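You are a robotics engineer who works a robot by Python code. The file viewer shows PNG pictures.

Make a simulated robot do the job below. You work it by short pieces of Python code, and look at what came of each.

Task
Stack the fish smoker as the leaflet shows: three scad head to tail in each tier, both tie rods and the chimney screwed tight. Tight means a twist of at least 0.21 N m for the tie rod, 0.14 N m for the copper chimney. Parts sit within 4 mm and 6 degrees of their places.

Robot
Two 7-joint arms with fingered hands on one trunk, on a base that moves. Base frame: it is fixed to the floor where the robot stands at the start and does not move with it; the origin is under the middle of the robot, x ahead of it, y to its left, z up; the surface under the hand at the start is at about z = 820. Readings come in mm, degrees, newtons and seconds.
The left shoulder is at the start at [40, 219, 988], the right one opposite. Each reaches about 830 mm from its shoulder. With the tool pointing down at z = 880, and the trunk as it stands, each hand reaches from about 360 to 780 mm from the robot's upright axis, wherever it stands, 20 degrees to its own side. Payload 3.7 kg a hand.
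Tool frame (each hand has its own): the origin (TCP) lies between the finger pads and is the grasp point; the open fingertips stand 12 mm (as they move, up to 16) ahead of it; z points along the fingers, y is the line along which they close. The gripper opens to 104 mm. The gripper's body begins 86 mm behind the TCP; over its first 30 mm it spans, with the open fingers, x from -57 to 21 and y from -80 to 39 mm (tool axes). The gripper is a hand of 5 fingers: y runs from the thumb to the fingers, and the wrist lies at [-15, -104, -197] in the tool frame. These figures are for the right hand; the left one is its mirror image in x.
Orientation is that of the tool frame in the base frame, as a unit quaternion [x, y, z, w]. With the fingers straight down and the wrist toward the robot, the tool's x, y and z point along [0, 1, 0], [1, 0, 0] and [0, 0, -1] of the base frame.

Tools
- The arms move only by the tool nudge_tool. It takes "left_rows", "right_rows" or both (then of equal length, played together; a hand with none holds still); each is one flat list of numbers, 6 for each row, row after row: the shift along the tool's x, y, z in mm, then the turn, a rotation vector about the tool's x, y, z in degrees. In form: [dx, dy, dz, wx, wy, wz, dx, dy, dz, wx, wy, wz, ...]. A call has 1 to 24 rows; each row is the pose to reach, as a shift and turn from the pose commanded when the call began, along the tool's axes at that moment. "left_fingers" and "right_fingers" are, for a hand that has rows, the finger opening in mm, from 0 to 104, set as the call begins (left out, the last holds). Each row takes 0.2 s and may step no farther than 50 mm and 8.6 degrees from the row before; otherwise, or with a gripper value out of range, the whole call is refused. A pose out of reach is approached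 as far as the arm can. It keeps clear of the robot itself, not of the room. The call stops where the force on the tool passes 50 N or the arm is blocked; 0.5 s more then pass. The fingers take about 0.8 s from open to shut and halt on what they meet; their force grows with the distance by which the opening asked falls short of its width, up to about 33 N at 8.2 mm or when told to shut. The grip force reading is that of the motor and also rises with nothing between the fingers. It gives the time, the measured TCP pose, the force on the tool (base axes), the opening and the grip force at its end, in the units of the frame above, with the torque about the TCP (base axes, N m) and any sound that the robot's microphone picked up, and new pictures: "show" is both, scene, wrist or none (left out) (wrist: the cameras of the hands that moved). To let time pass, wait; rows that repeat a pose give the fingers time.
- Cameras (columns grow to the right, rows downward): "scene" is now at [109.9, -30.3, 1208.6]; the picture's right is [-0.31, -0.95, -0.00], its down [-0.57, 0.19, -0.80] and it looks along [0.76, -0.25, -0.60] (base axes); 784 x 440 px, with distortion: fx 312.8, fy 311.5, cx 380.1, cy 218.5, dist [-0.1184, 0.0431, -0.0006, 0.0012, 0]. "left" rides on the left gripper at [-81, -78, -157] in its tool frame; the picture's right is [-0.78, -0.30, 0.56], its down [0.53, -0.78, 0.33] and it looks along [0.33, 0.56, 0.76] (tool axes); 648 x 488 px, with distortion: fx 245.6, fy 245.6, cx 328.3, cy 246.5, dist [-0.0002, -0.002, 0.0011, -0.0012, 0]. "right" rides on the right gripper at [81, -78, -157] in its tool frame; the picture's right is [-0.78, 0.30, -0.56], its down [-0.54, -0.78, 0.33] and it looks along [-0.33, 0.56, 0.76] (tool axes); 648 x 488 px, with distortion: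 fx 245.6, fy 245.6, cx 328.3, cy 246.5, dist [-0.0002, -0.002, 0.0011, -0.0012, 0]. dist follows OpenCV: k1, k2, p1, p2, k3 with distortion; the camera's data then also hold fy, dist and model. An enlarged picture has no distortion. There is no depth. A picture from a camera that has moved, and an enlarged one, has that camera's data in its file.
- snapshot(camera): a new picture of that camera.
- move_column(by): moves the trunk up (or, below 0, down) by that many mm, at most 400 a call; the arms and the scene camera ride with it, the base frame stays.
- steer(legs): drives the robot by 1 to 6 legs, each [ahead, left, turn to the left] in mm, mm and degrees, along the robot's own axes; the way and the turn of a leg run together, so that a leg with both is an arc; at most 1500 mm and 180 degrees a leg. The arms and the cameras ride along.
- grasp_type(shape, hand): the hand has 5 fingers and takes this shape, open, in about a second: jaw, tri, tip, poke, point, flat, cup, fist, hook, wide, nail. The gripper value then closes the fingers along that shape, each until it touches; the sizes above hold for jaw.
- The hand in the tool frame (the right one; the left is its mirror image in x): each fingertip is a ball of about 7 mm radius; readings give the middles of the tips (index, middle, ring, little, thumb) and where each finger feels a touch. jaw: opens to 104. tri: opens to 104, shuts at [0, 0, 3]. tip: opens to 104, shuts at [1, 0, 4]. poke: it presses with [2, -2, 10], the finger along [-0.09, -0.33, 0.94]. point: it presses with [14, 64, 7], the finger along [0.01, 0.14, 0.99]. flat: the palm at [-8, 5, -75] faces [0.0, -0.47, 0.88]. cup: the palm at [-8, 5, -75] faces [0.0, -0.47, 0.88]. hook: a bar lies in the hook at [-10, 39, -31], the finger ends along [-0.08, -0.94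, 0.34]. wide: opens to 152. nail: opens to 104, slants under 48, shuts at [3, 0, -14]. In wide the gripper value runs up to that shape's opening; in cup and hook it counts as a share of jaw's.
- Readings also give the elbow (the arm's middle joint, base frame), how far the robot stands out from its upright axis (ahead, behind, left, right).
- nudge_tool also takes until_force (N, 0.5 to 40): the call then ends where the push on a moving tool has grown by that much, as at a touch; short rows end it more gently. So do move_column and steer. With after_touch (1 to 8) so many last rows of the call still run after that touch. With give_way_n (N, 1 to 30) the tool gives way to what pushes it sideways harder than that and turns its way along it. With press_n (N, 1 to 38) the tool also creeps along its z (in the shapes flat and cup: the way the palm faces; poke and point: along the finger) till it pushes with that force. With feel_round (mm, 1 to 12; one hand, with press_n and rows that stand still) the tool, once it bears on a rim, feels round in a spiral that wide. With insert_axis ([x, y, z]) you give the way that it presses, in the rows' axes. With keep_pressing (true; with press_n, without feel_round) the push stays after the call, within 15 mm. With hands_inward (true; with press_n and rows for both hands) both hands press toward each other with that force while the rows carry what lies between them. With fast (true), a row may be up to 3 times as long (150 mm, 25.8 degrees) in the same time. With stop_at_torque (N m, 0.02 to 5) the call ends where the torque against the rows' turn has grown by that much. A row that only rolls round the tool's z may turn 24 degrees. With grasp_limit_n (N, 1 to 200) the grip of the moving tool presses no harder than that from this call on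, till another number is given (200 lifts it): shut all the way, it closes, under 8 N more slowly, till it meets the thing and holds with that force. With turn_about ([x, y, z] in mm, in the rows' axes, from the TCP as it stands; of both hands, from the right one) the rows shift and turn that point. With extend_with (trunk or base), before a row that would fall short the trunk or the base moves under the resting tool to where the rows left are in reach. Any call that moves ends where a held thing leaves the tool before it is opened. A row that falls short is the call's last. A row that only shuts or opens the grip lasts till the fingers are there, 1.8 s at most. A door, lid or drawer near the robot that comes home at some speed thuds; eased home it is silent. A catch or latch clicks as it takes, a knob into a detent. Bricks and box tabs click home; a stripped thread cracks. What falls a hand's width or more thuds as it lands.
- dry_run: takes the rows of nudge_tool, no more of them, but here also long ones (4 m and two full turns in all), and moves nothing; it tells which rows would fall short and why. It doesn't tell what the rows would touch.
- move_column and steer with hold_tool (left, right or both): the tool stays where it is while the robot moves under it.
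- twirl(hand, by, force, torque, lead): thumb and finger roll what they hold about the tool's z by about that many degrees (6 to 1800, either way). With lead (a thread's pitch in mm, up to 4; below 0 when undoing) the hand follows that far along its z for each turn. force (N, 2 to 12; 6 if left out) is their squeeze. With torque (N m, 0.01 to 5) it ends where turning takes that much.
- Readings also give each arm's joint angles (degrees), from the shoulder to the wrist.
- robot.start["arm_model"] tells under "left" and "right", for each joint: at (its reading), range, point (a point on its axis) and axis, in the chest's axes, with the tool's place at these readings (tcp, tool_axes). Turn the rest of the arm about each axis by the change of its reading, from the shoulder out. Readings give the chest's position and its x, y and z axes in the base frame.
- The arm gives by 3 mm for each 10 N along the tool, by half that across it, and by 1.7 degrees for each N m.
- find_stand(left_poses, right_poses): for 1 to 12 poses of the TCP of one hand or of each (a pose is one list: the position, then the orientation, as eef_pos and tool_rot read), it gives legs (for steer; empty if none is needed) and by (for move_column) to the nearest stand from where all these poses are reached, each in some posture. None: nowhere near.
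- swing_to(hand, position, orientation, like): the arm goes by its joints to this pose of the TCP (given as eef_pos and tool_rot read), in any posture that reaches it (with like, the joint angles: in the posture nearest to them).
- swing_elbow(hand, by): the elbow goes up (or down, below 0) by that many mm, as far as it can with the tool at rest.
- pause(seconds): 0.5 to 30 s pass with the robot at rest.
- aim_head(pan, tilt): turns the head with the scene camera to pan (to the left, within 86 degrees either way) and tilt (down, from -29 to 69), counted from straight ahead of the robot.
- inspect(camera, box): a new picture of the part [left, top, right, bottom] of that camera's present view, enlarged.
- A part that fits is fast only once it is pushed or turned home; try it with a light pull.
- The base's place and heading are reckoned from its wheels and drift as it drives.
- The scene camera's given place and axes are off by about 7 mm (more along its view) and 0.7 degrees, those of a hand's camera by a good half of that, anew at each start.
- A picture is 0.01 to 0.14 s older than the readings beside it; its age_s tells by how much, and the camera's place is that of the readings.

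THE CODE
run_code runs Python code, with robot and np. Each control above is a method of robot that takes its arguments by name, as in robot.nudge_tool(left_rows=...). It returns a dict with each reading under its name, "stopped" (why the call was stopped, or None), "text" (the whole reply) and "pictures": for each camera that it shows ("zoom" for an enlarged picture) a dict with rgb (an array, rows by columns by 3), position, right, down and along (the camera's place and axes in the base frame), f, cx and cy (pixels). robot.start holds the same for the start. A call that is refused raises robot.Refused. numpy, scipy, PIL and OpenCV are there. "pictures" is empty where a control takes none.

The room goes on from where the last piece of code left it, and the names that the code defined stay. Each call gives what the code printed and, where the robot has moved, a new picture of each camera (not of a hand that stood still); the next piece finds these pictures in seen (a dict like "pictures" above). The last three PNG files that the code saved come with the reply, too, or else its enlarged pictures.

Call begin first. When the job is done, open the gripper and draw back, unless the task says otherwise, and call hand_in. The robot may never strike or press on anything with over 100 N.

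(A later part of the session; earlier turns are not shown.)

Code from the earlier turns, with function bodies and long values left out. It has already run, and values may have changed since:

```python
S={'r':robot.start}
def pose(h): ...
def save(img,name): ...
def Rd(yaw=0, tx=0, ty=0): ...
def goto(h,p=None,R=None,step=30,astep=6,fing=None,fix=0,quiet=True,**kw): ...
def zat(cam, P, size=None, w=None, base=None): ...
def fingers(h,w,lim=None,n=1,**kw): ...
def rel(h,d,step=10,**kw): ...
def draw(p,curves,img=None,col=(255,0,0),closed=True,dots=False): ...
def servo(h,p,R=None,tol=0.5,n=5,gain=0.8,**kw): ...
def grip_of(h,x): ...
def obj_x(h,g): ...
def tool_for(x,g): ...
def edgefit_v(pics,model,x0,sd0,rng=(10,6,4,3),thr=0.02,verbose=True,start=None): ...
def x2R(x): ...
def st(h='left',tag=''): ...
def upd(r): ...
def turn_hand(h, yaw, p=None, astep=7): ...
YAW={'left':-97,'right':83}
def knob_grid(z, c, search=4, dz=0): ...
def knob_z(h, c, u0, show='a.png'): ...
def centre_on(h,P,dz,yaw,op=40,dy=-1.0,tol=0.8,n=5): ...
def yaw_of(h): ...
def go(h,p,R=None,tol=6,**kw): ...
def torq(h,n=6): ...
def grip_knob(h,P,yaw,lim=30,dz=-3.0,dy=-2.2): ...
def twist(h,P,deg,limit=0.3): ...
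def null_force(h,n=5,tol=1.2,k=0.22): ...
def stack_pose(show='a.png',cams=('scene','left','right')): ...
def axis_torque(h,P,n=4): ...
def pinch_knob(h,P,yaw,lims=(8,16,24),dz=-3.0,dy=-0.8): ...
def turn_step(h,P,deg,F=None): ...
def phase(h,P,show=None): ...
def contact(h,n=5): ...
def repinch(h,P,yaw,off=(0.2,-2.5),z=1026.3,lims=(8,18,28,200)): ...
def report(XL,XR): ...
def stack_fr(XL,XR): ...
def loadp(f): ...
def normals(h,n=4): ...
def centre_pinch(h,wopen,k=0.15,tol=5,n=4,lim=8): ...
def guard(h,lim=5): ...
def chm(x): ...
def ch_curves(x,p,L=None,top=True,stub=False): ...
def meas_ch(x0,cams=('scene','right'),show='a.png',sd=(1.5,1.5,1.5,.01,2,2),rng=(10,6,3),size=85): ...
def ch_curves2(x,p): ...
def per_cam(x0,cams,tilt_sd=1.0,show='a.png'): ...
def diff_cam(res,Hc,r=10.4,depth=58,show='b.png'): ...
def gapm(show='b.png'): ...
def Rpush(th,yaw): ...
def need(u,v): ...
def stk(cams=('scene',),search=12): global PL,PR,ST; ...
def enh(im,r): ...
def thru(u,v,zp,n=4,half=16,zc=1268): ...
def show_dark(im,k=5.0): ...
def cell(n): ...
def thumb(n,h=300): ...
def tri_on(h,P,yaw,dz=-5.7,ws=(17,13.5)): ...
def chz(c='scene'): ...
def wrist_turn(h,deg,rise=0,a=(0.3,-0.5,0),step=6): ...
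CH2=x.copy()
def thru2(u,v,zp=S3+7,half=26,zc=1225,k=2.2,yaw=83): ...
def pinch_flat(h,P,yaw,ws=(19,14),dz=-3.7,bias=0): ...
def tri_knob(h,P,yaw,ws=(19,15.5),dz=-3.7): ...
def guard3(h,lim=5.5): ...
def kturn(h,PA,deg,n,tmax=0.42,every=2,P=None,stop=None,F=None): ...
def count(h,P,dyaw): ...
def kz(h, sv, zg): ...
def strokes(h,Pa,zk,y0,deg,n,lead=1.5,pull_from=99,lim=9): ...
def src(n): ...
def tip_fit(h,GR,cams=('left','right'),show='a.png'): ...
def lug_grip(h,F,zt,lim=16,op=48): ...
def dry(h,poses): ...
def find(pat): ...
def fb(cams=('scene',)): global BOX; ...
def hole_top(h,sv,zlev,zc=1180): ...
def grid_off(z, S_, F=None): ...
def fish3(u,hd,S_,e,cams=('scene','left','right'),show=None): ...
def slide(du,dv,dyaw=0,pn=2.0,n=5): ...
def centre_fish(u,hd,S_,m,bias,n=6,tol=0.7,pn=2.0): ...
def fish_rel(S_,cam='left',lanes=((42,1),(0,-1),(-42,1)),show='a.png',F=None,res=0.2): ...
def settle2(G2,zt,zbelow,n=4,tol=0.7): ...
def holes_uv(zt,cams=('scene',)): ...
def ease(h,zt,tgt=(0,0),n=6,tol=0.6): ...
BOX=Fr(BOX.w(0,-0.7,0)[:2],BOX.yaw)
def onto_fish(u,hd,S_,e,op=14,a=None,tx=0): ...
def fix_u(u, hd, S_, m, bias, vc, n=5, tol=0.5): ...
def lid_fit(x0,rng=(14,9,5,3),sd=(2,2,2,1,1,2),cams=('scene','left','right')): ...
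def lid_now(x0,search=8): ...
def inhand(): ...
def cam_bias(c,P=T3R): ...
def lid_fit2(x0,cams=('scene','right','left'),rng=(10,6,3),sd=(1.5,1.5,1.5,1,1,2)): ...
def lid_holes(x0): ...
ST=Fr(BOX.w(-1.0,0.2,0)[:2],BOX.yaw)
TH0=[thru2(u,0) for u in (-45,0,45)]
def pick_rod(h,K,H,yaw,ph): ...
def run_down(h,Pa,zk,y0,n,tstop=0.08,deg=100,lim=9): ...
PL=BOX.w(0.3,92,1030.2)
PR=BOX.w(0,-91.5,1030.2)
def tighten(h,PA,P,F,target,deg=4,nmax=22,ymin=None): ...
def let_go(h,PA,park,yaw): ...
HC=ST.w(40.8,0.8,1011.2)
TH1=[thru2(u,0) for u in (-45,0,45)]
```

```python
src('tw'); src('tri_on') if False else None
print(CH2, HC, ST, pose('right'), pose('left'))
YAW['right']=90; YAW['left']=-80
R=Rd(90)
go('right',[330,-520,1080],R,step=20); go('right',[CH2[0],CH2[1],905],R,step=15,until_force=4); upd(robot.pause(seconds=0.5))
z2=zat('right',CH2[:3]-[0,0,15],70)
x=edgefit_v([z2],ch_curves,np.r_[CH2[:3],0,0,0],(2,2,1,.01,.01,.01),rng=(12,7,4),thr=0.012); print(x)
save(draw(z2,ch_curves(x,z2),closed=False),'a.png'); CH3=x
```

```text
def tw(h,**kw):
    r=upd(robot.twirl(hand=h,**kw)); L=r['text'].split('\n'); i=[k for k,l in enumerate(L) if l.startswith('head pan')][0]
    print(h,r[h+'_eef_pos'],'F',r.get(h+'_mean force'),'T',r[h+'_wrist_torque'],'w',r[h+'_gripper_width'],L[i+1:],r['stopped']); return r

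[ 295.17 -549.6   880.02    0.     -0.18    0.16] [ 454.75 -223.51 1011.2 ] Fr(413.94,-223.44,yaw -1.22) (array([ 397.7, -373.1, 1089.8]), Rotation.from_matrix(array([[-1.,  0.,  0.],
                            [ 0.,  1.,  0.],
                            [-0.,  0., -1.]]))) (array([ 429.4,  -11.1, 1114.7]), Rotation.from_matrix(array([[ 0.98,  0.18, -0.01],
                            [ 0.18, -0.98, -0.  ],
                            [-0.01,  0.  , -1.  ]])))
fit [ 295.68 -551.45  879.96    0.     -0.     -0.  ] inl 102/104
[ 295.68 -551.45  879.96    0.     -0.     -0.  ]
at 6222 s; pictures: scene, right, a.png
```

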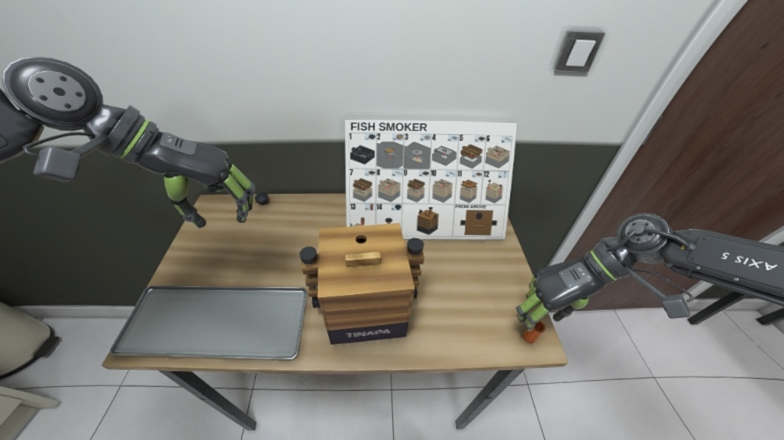

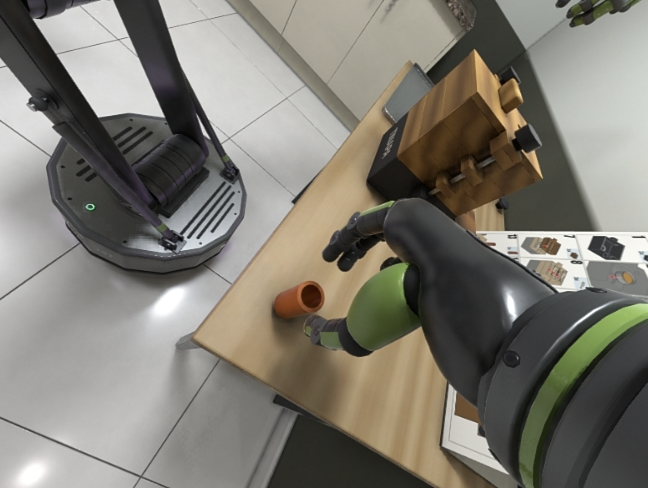

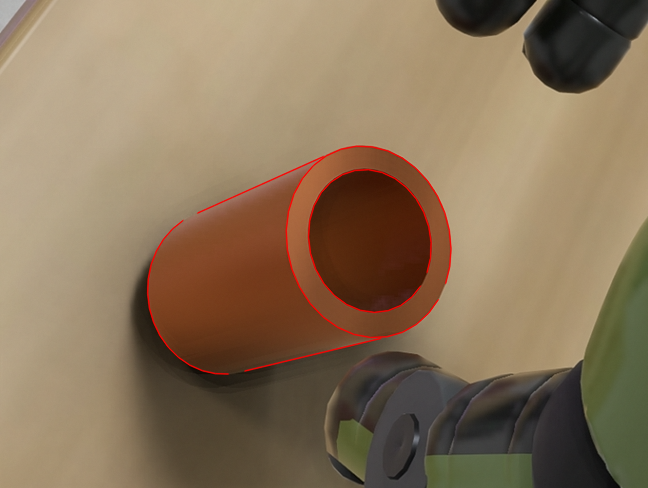

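```python
R=Rd(90); c=CH3[:3].copy(); c[1]+=0.7
servo('right',c+[0,0,18],R,tol=1,n=3)
go('right',c+[0,0,-3],R,step=3,until_force=1.5); servo('right',c+[0,0,-7],R,tol=0.7,n=6,until_force=1.5); upd(robot.pause(seconds=0.5))
z2=zat('right',CH3[:3]-[0,0,15],70)
x=edgefit_v([z2],ch_curves,CH3[:6],(2,2,1,.01,.01,.01),rng=(12,7,4),thr=0.012); p,R_=pose('right'); print('in tool',R_.inv().apply(x[:3]-p))
z1=zat('scene',CH3[:3]-[0,0,15],100)
save(np.hstack([z1['rgb'][:440],draw(z2,ch_curves(x,z2),closed=False)[:440]]),'a.png'); st('right')
```

```text
right servo n=2 err [ 1.32 -0.55 -0.86] ang 0.16
right servo n=2 err [-0.18 -0.65 -0.06] ang 0.28
fit [ 295.04 -551.42  879.42    0.     -0.     -0.  ] inl 103/104
in tool [ 0.44 -0.21 -6.62]
 t=6227.4 p [295.5, -551.2, 872.8] w 45.9 gf 0.1 F [0.03, -0.08, -0.44] tips [[9.2, 29.5, 4.9], [-8.7, 29.1, 3.8], [-0.1, -31.1, 3.1]] touch None
at 6227 s; pictures: scene, right, a.png
```

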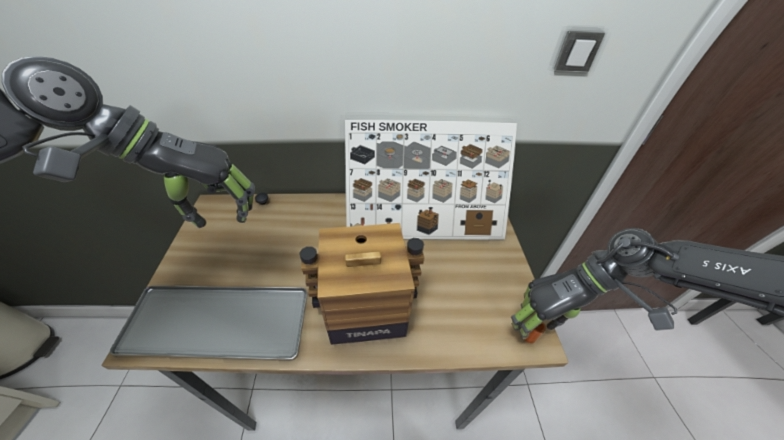

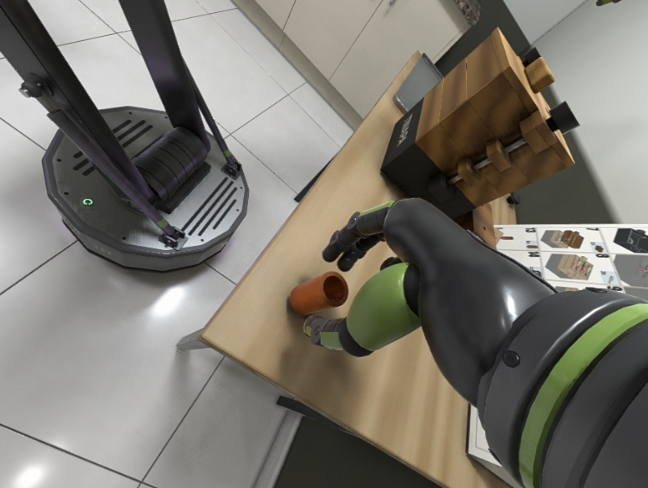

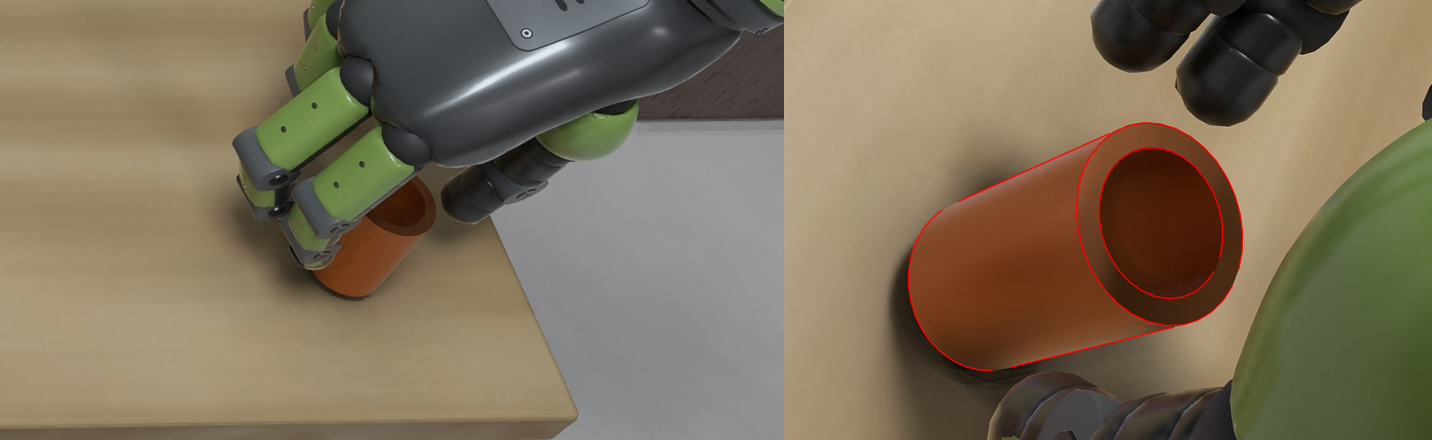

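```python
fingers('right',36,lim=200); fingers('right',0,lim=5,n=4); st('right')
w0=S['r']['right_gripper_width']
upd(robot.nudge_tool(right_rows=[0.]*6*3,right_fingers=0,grasp_limit_n=11)); st('right')
rel('right',[0,0,30],step=5); upd(robot.pause(seconds=0.5)); st('right')
p,R_=pose('right'); x0=np.r_[p+R_.apply([0.3,0.5,-6]),0,0,0]
x=meas_ch(x0,sd=(1.5,1.5,1.5,.01,4,4)); GC=grip_of('right',x); print(GC[0])
```

```text
right w 32.7 gf 0.0 F [-0.9, 0.1, -0.1] p [295.6, -551.1, 872.8] tips [[8.3, 20.7, 3.7], [-8.5, 22.3, 3.6], [-24.8, -6.9, -56.4], [-35.9, -8.0, -63.0], [1.4, -19.7, 2.1]] [] None
right w 19.1 gf 5.1 F [0.9, 1.3, 0.6] p [295.5, -551.0, 872.9] tips [[8.4, 17.3, 5.2], [-9.0, 19.6, 3.2], [-25.0, -7.3, -62.2], [-36.2, -7.3, -67.1], [0.0, -18.0, 3.0]] ['right_touch: [[5.8, 13.4, 3.9], [-5.8, 13.5, 3.8], -, -, [-0.1, -12.0, 3.3]]'] None
 t=6230.1 p [295.5, -551.0, 872.9] w 19.1 gf 5.1 F [0.16, 0.19, 0.21] tips [[8.4, 17.3, 5.2], [-9.0, 19.6, 3.2], [0.0, -18.0, 3.0]] touch [[5.8, 13.4, 3.9], [-5.8, 13.5, 3.8], [-0.1, -12.0, 3.3]] 
 t=6230.8 p [295.6, -551.3, 872.5] w 19.8 gf 10.6 F [-0.23, -0.23, 0.39] tips [[9.2, 16.5, 3.5], [-9.2, 17.5, 3.1], [-1.0, -16.6, 3.0]] touch [[6.8, 12.3, 3.8], [-5.6, 14.4, 3.3], [-0.3, -11.7, 3.5]] 
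 t=6233.6 p [295.9, -551.3, 902.5] w 19.8 gf 11.1 F [0.09, 0.49, -0.21] tips [[9.2, 16.5, 3.5], [-8.9, 18.3, 4.4], [-1.0, -16.6, 3.0]] touch [[6.0, 12.5, 3.8], [-6.1, 15.0, 2.5], [0.4, -11.8, 2.7]] 
fit [ 295.81 -551.03  908.92    0.      1.23   -0.16] inl 81/208
top [-111.15 -330.03  908.92] tip [-111.02 -328.78  850.94] lean u,v [-0.13 -1.23]
[ 0.08  0.28 -6.42]
at 6234 s; pictures: scene, right, a.png
```

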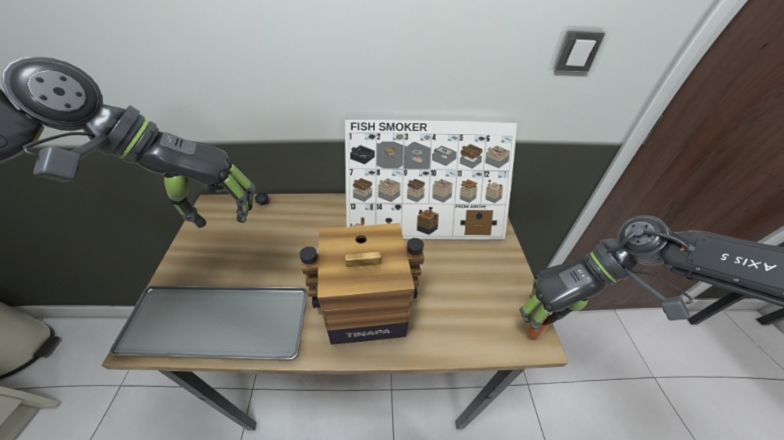

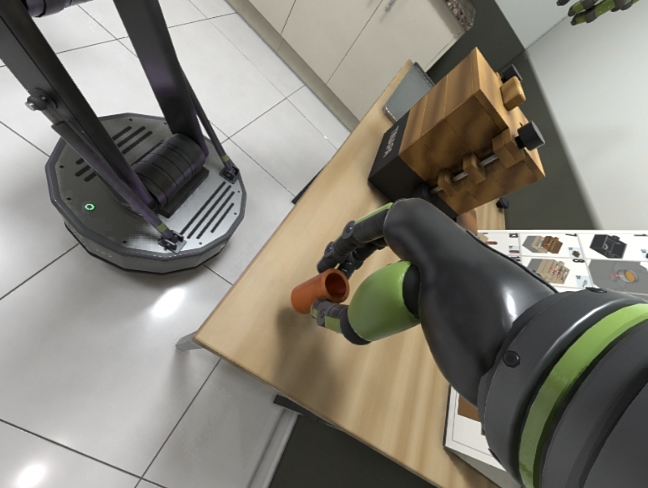

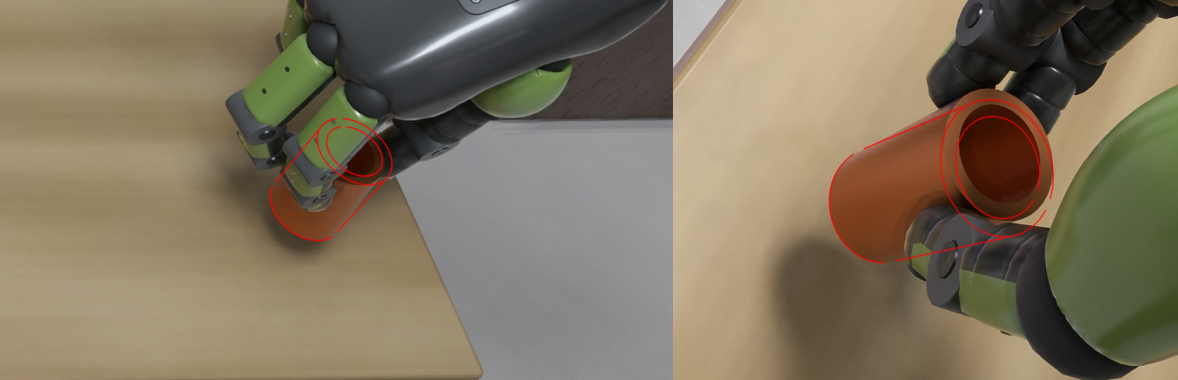

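```python
p,R_=pose('right'); x0=np.r_[p+R_.apply([0.3,3.0,-6]),0,-2,0]
x=meas_ch(x0,sd=(2.5,2.5,1.5,.01,5,5),rng=(20,12,6,3)); GC=grip_of('right',x); print(GC[0])
x=meas_ch(x,cams=('right',),sd=(2.5,2.5,1,.01,5,5),rng=(12,6,3),show='b.png'); print(grip_of('right',x)[0])
```

```text
fit [ 295.82 -547.61  907.97   -0.     -2.83   -0.47] inl 117/208
top [-111.21 -326.61  907.97] tip [-110.67 -329.46  850.04] lean u,v [-0.53  2.81]
[ 0.07  3.7  -5.46]
fit [ 296.07 -547.3   907.38   -0.     -2.91   -0.36] inl 93/104
top [-110.96 -326.29  907.38] tip [-110.54 -329.23  849.46] lean u,v [-0.42  2.9 ]
[-0.18  4.01 -4.87]
at 6234 s; pictures: a.png, b.png
```

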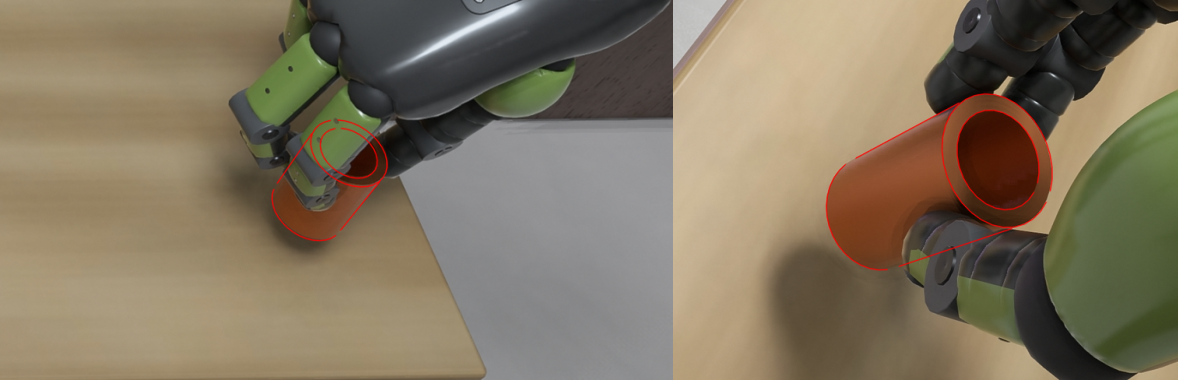

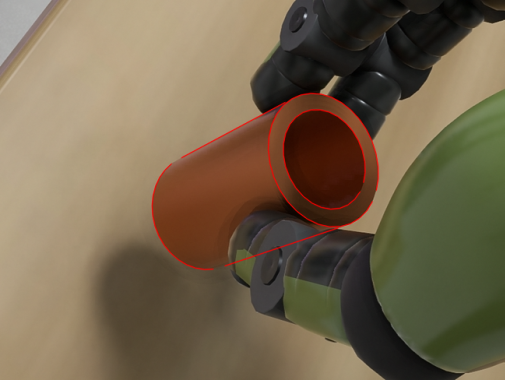

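```python
GC=grip_of('right',x)
upd(robot.nudge_tool(right_rows=[0.]*6*3,right_fingers=16.5,grasp_limit_n=200)); st('right'); upd(robot.pause(seconds=1))
x=meas_ch(obj_x('right',GC),cams=('right',),sd=(2.5,2.5,1,.01,5,5),rng=(20,12,6,3),show=None); GC=grip_of('right',x); print(GC[0])
upd(robot.pause(seconds=3)); st('right')
x=meas_ch(obj_x('right',GC),cams=('right',),sd=(2.5,2.5,1,.01,5,5),rng=(20,12,6,3)); GC=grip_of('right',x); print(GC[0])
```

```text
t=6234.7 p [295.8, -551.2, 902.5] w 18.6 gf 9.4 F [-0.03, 0.03, -0.58] tips [[9.2, 16.5, 3.5], [-8.5, 16.9, 3.9], [0.0, -17.9, 2.8]] touch [[5.8, 11.8, 3.8], [-5.7, 14.0, 2.4], [0.1, -11.8, 3.2]] 
fit [ 296.16 -547.55  907.16    0.     -1.72   -0.16] inl 93/104
top [-110.87 -326.54  907.16] tip [-110.68 -328.27  849.19] lean u,v [-0.19  1.71]
[-0.37  3.66 -4.66]
 t=6238.7 p [295.8, -551.2, 902.5] w 18.9 gf 10.3 F [-0.06, 0.09, -0.45] tips [[8.0, 16.1, 3.5], [-9.0, 17.8, 4.0], [0.8, -18.0, 3.5]] touch [[5.7, 12.0, 3.9], [-5.9, 14.0, 4.1], [0.6, -12.2, 3.0]] 
fit [ 296.57 -547.59  906.89    0.     -2.01    0.68] inl 94/104
top [-110.47 -326.58  906.89] tip [-111.11 -328.62  848.93] lean u,v [0.63 2.02]
[-0.77  3.61 -4.38]
at 6239 s; pictures: scene, a.png
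```

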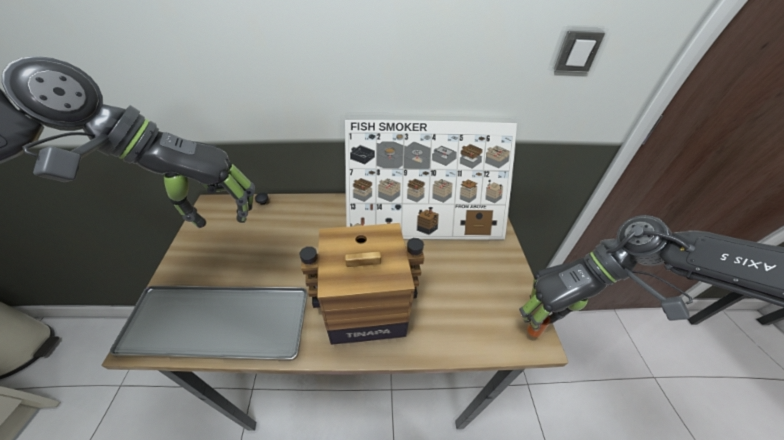

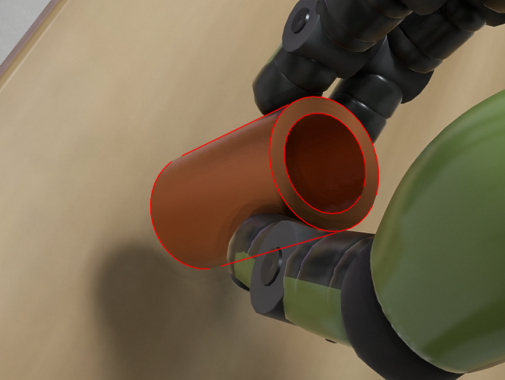

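```python
for k in range(2):
    upd(robot.pause(seconds=4)); st('right')
    x=meas_ch(obj_x('right',GC),cams=('right',),sd=(2.5,2.5,1.5,.01,5,5),rng=(20,12,6,3),show=None); GC=grip_of('right',x); print(GC[0])
```

```text
t=6242.7 p [295.8, -551.2, 902.5] w 19.6 gf 12.6 F [0.18, -0.03, -0.48] tips [[9.4, 16.0, 5.1], [-9.6, 18.6, 3.0], [0.0, -17.1, 3.2]] touch [[6.4, 12.4, 3.9], [-6.2, 13.3, 3.0], [-0.1, -12.3, 3.1]] 
fit [ 296.18 -547.35  906.94    0.     -1.84   -0.82] inl 92/104
top [-110.86 -326.34  906.94] tip [-109.99 -328.18  848.98] lean u,v [-0.86  1.82]
[-0.38  3.86 -4.43]
 t=6246.7 p [295.8, -551.2, 902.5] w 19.6 gf 12.5 F [0.03, -0.11, -0.46] tips [[9.4, 16.0, 5.1], [-9.6, 18.6, 3.0], [0.0, -17.1, 3.2]] touch [[5.5, 12.2, 4.1], [-5.7, 14.2, 2.8], [-0.1, -11.9, 2.5]] 
fit [ 296.16 -547.39  907.01    0.     -1.82   -0.84] inl 94/104
top [-110.88 -326.37  907.01] tip [-109.98 -328.2   849.05] lean u,v [-0.88  1.8 ]
[-0.37  3.82 -4.5 ]
at 6247 s; pictures: scene, 10724_zoom.png, 10727_zoom.png
```

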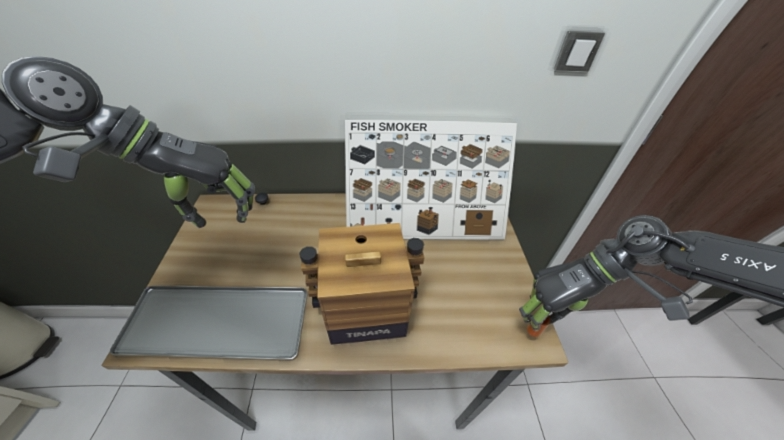

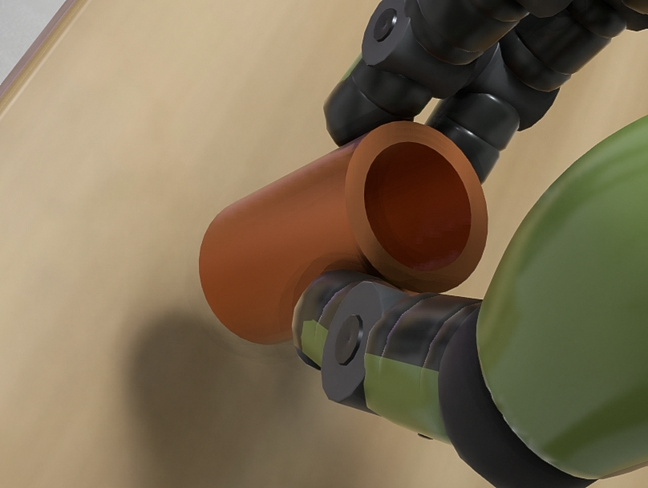

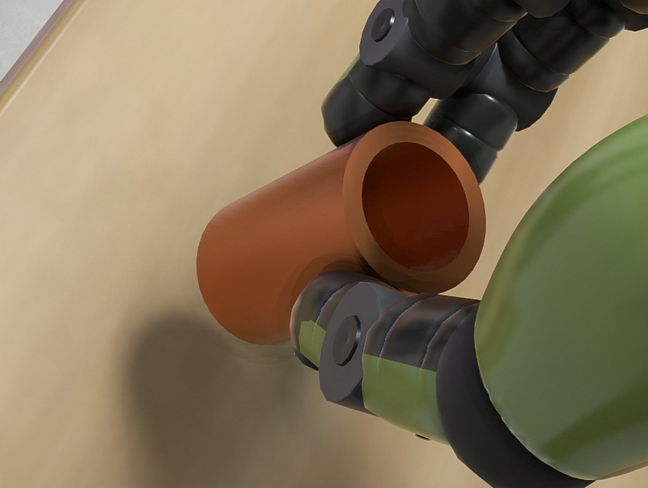

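```python
R=Rd(90)
go('right',[340,-500,940],R,step=15); go('right',[400,-440,1120],R,step=15); st('right')
r=upd(robot.aim_head(pan=-10,tilt=42))
go('right',[HC[0],HC[1]-5,1115],R,step=12); upd(robot.pause(seconds=0.5))
x=meas_ch(obj_x('right',GC),cams=('right',),sd=(2,2,1,.01,2,2),rng=(16,10,6,3),show='b.png'); GC=grip_of('right',x); print(GC[0])
print(S['r']['left_joint angles'],S['r']['right_joint angles'])
Rl=Rd(-72,tx=-28)
dry('left',[([480,-20,1060],Rd(-70,tx=-10)),([500,-40,965.],Rd(-66,tx=-22)),([540,-54,965.],Rl)])
```

```text
t=6252.4 p [400.2, -440.9, 1119.7] w 20.0 gf 13.8 F [-0.7, -0.2, -0.4] tips [[9.4, 16.0, 5.1], [-8.8, 17.6, 2.9], [1.3, -17.3, 3.1]] touch [[6.1, 11.9, 4.3], [-6.8, 13.7, 3.7], [0.3, -11.6, 2.6]] 
fit [ 454.81 -222.75 1121.76    0.12   -2.29    1.32] inl 67/104
top [  40.84    1.56 1121.76] tip [  39.56   -0.79 1063.82] lean u,v [1.27 2.32]
[-1.83  3.64 -6.06]
[98.0, 54.7, -86.6, 96.4, 119.1, -70.0, -40.2] [111.3, 29.6, -107.3, 85.1, -45.3, 57.5, 133.5]
every row is in reach
left
at 6259 s; pictures: scene, right, b.png
```

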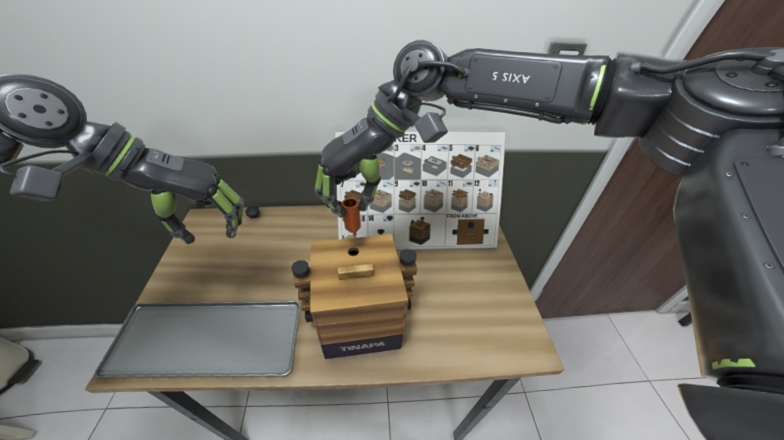

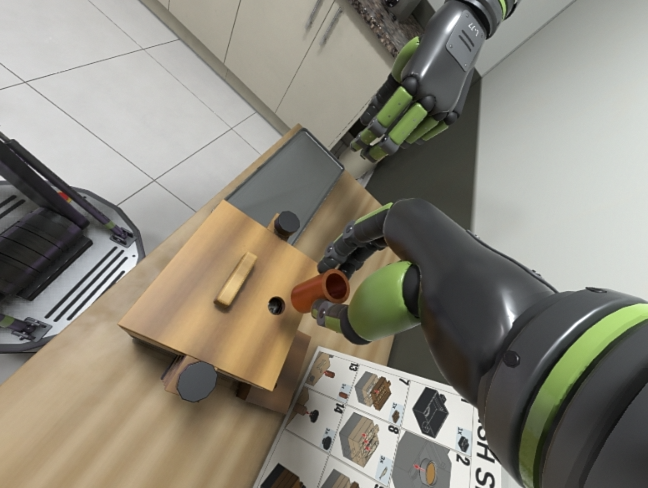

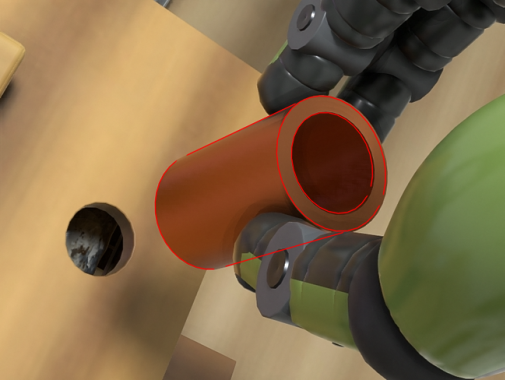

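```python
go('left',[480,-20,1060],Rd(-70,tx=-10)); go('left',[500,-40,965.],Rd(-66,tx=-22),until_force=5); go('left',[540,-53,965.],Rl,until_force=5); YAW['left']=-72
p,R_=tool_for([HC[0],HC[1],1011.5+58+25,0,0,0],GC); print(p,R_.as_rotvec(degrees=True),(R_*Rd(90).inv()).as_rotvec(degrees=True))
go('right',p,R_,step=6,until_force=2); servo('right',p,R_,tol=1,n=3,until_force=2); upd(robot.pause(seconds=0.5))
res=per_cam(obj_x('right',GC),('scene','left','right'),tilt_sd=2); d=diff_cam(res,HC)
```

```text
left at [497.3 -41.2 963.2] err [-2.7 -1.2 -1.8] ang 0.53 q [68.0, 53.4, -81.6, 88.4, 126.7, -35.4, -60.5] F [0.6, -0.3, -0.2]
left at [538.4 -56.5 965.4] err [-1.6 -3.5  0.4] ang 0.26 q [64.2, 42.9, -72.4, 69.9, 135.2, -48.7, -76.5] F [0.6, 0.8, 0.4]
[ 453.07 -226.91 1088.26] [  0.01 178.53   3.39] [ 2.18 -1.44 -0.01]
right at [ 450.8 -230.2 1086.4] err [-2.27 -3.29 -1.86] ang 0.31 q [107.9, 31.9, -108.1, 88.4, -47.3, 52.1, 131.7] F [0.7, 0.1, -0.2]
right at [ 454.4 -225.6 1089.4] err [1.78 1.97 1.51] ang 0.43 q [107.7, 31.5, -107.7, 87.8, -47.0, 52.1, 131.4] F [-0.2, -0.2, -0.6]
right servo n=2 err [ 0.13  0.61 -0.26] ang 0.66
scene [  41.55   -0.98 1093.96] lean [-1.54 -0.52]
left [  39.66    0.16 1095.86] lean [-1.62  0.79]
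right [  39.15    0.52 1095.96] lean [-1.69 -0.33]
   scene hole [  39.31   -0.07 1009.85] tip [  43.1    -0.41 1035.98]
   left hole [  38.67    0.5  1010.24] tip [  41.32   -0.61 1037.89]
   right hole [  37.88    1.01 1010.65] tip [  40.85    0.89 1037.99]
hole - tip [ -2.58   0.38 -27.74] res [-0.1  0.  -0.1 -0.1 -0.   0.   0.2 -0.   0.1]
at 6273 s; pictures: scene, right, left, a.png, b.png
```

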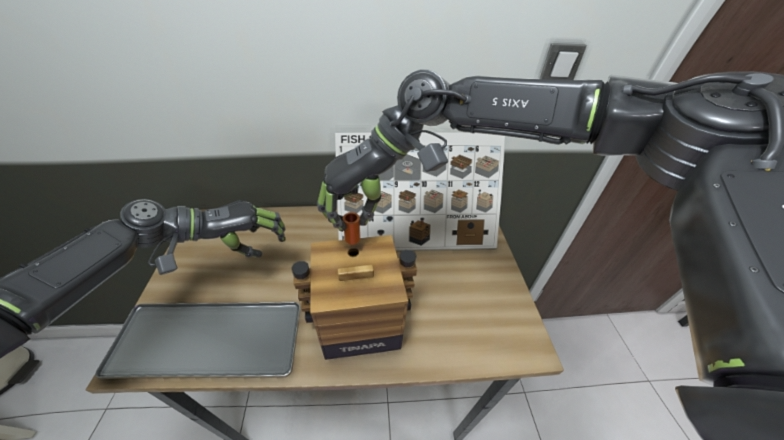

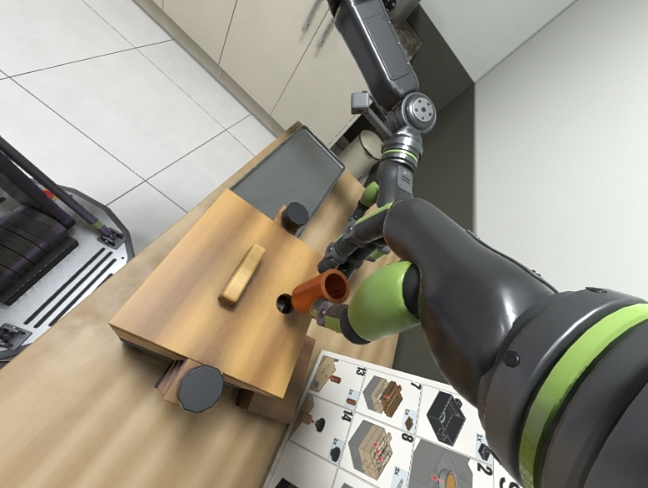

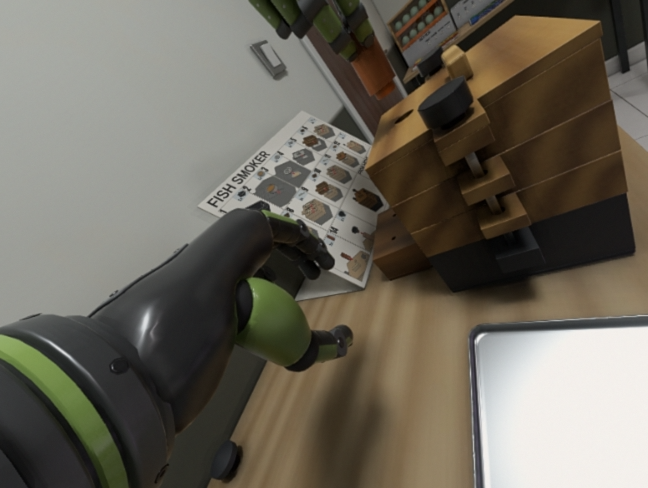

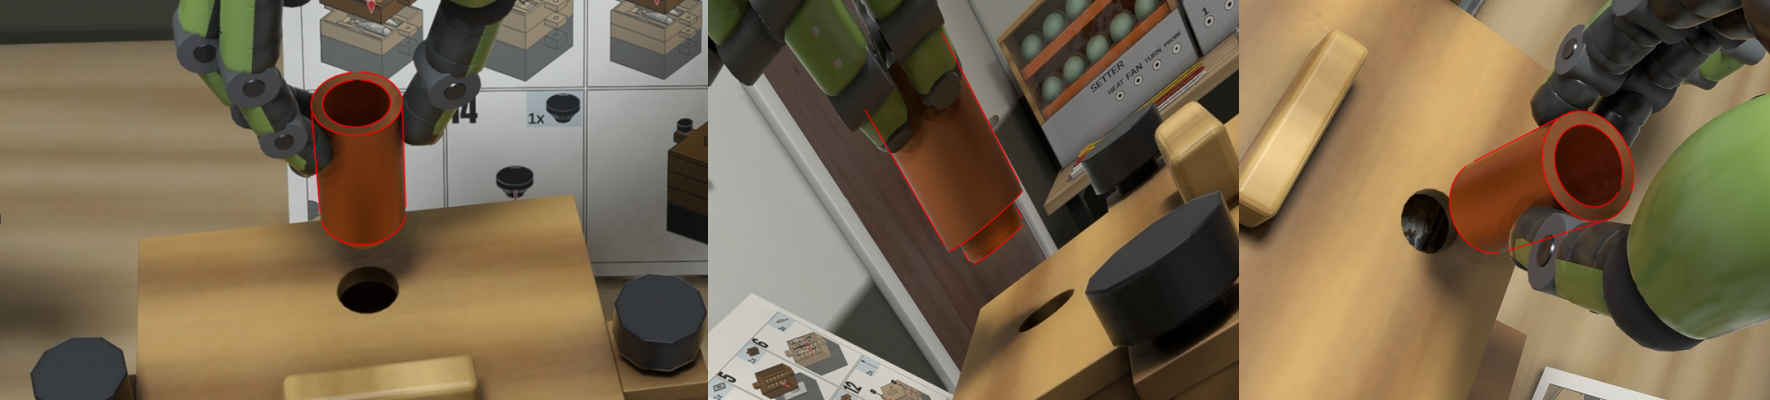

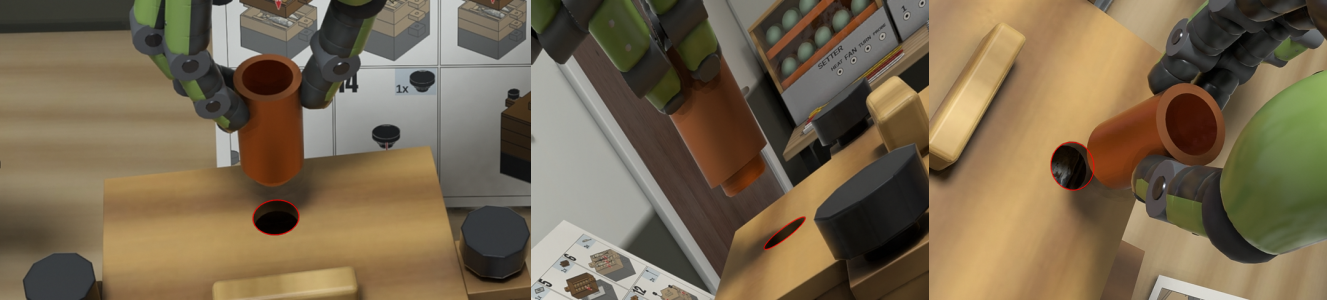

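```python
x=np.mean([res['scene'][1],res['right'][1]],0); x[3]=0; x[4]=0.3; x[5]=-1.6; GC=grip_of('right',x)
tip=x[:3]+x2R(x).apply([0,0,-58]); tgt=tip+d+[0,0,58+16]
p,R_=tool_for([*tgt,0,0,0],GC); RC=R_; servo('right',p,R_,tol=0.7,n=5,until_force=2); upd(robot.pause(seconds=0.5))
res=per_cam(obj_x('right',GC),('scene','left','right')); d=diff_cam(res,HC)
```

```text
right servo n=4 err [-0.35  1.06  1.07] ang 0.29
scene [  39.23    0.3  1083.22] lean [-0.02 -0.14]
left [  38.35    1.19 1084.09] lean [0.05 0.21]
right [  38.82    2.45 1084.23] lean [-0.18 -0.01]
   scene hole [  39.28   -0.04 1009.95] tip [  39.25    0.45 1025.22]
   left hole [  38.73    0.51 1010.23] tip [  38.3     0.97 1026.09]
   right hole [  38.94    1.7  1010.84] tip [  38.99    2.46 1026.23]
hole - tip [  0.34  -0.52 -15.85] res [-0.1 -0.  -0.1 -0.1 -0.   0.   0.2  0.   0.1]
at 6276 s; pictures: scene, right, a.png, b.png
```

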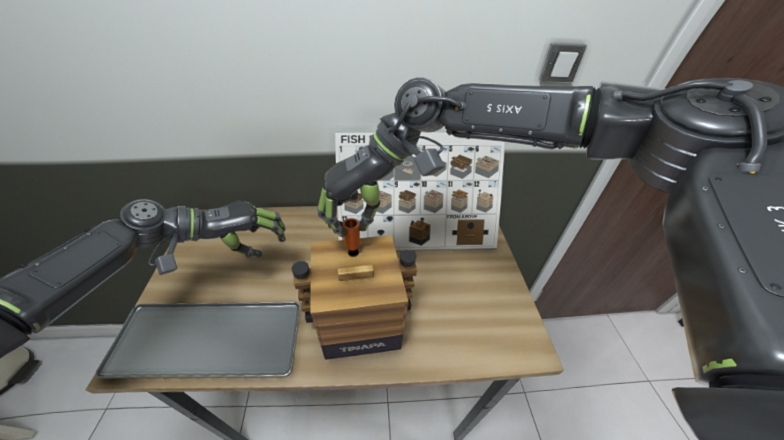

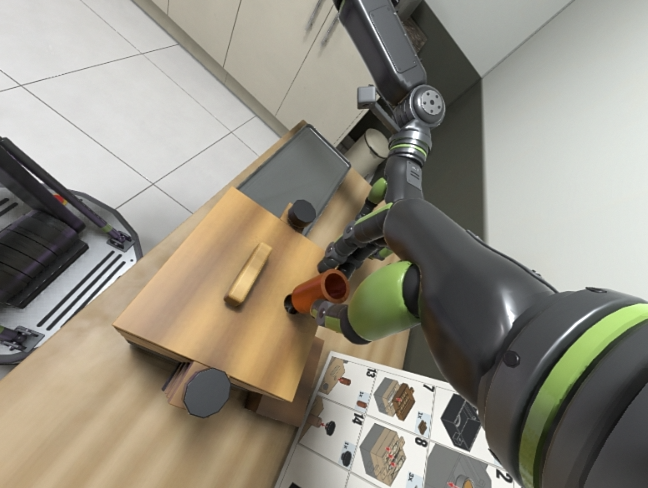

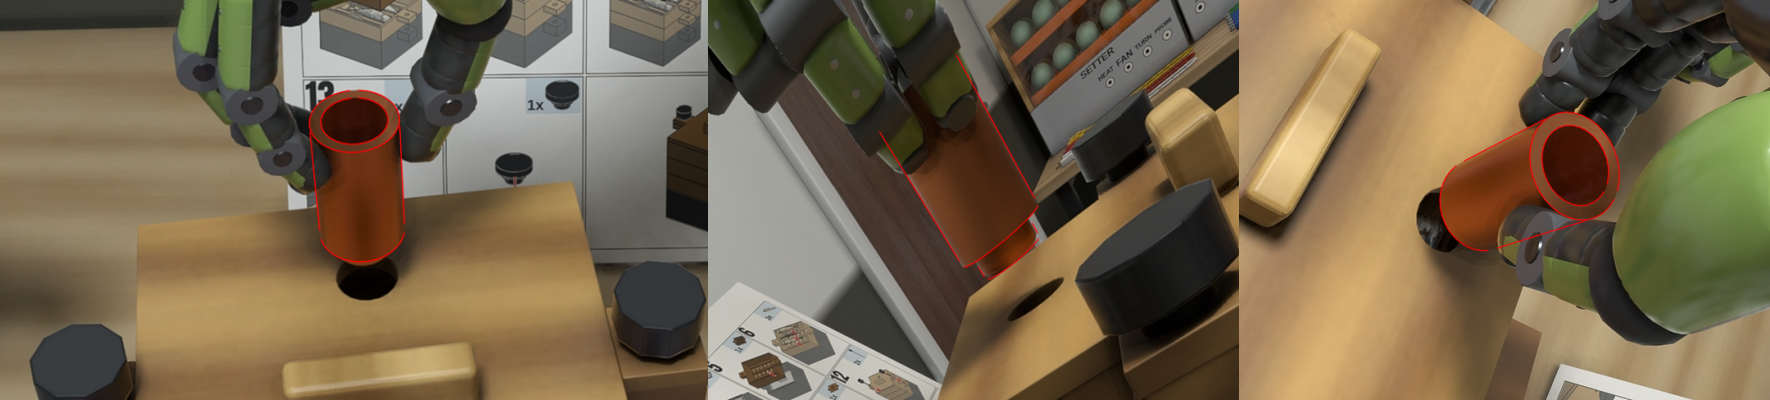

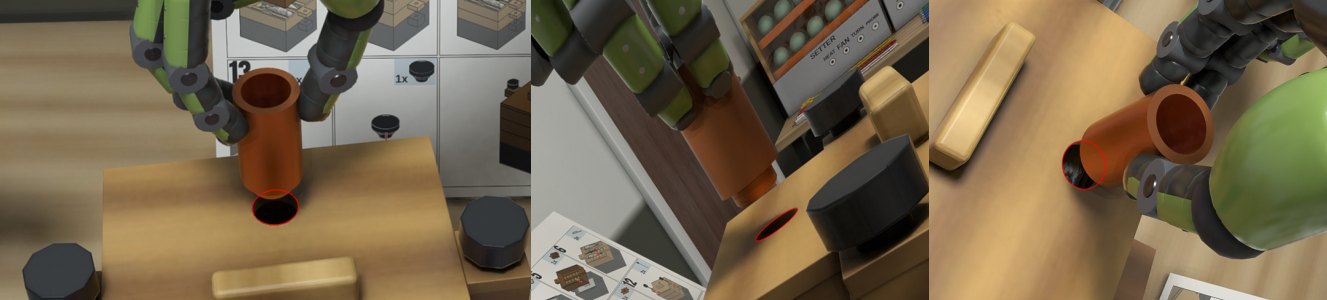

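```python
p0,_=pose('right'); PH=p0+d
go('right',PH+[0,0,8],RC,step=2,until_force=2); servo('right',PH+[0,0,4.5],RC,tol=0.5,n=6,until_force=2); upd(robot.pause(seconds=0.5))
xg=obj_x('right',GC)
res=per_cam(xg,('scene','left'),tilt_sd=0.5); d=diff_cam(res,ST.w(39,0.3,1010.1)); print(pose('right')[0]-PH)
```

```text
right servo n=5 err [-0.44  0.82 -0.95] ang 0.52
scene [  39.21    1.64 1071.55] lean [0.41 0.39]
left [  37.44    1.07 1072.96] lean [0.25 0.12]
   scene hole [  38.95   -0.01 1010.05] tip [  38.81    1.23 1013.55]
   left hole [  38.59    0.19 1010.2 ] tip [  37.18    0.94 1014.96]
hole - tip [ 1.42 -1.31 -4.91] res [ 0. -0.  0. -0.  0. -0.]
[-0.14  0.72  3.65]
at 6282 s; pictures: scene, right, a.png, b.png
```

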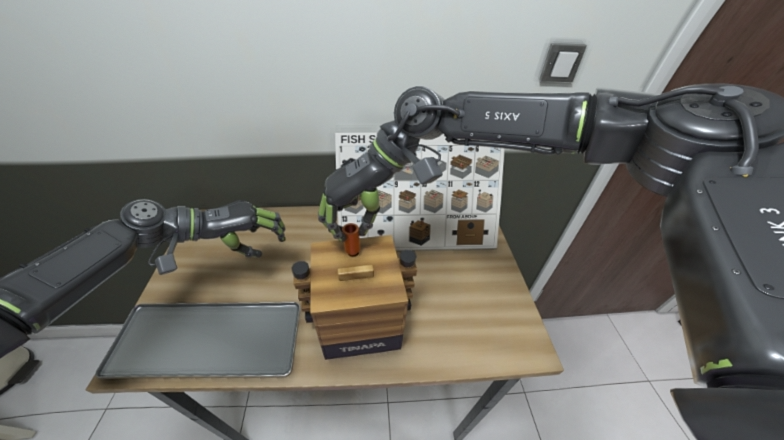

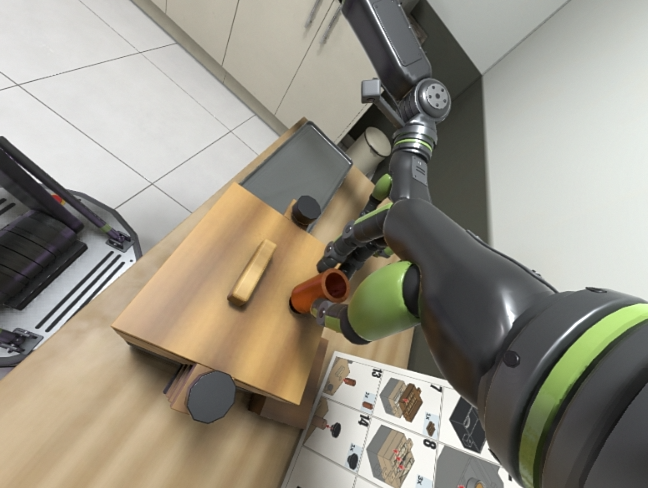

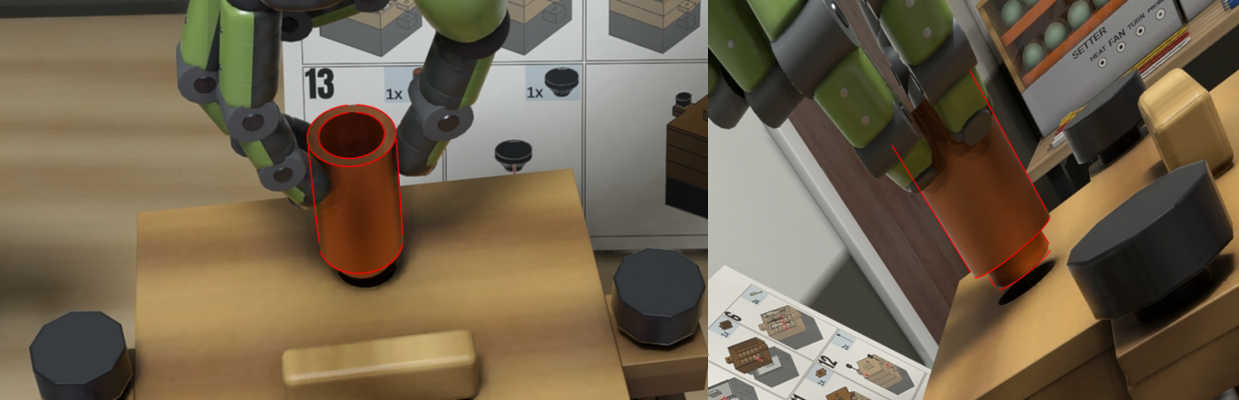

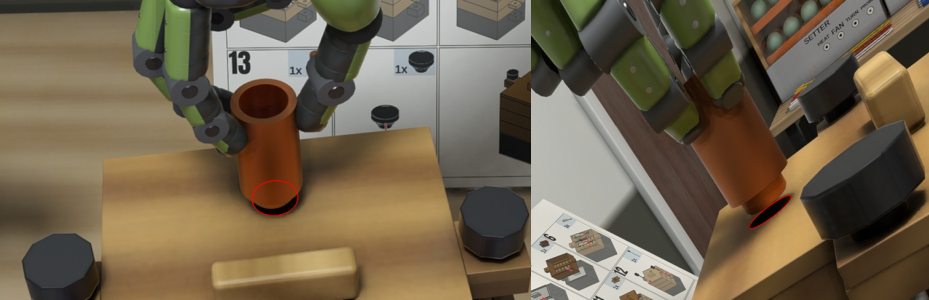

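```python
p0,Rn=pose('right'); PH=p0+d
servo('right',PH+[0,0,3.5],Rn,tol=0.4,n=6,gain=0.7,until_force=2); upd(robot.pause(seconds=0.5))
res=per_cam(obj_x('right',GC),('scene','left'),tilt_sd=0.5); d=diff_cam(res,ST.w(39,0.3,1010.1),show=None); print(pose('right')[0]-PH)
```

```text
right servo n=5 err [-1.62  0.81  0.71] ang 0.28
scene [  38.93   -0.01 1070.65] lean [ 0.23 -0.01]
left [  37.47    0.57 1071.64] lean [0.05 0.21]
   scene hole [  38.87    0.07 1010.02] tip [  38.7    -0.   1012.65]
   left hole [  38.56    0.23 1010.23] tip [  37.42    0.36 1013.64]
hole - tip [ 1.03  0.02 -3.45] res [ 0.1 -0.   0.1 -0.1  0.  -0.1]
[-1.52  0.71  4.31]
at 6287 s; pictures: scene, a.png
```

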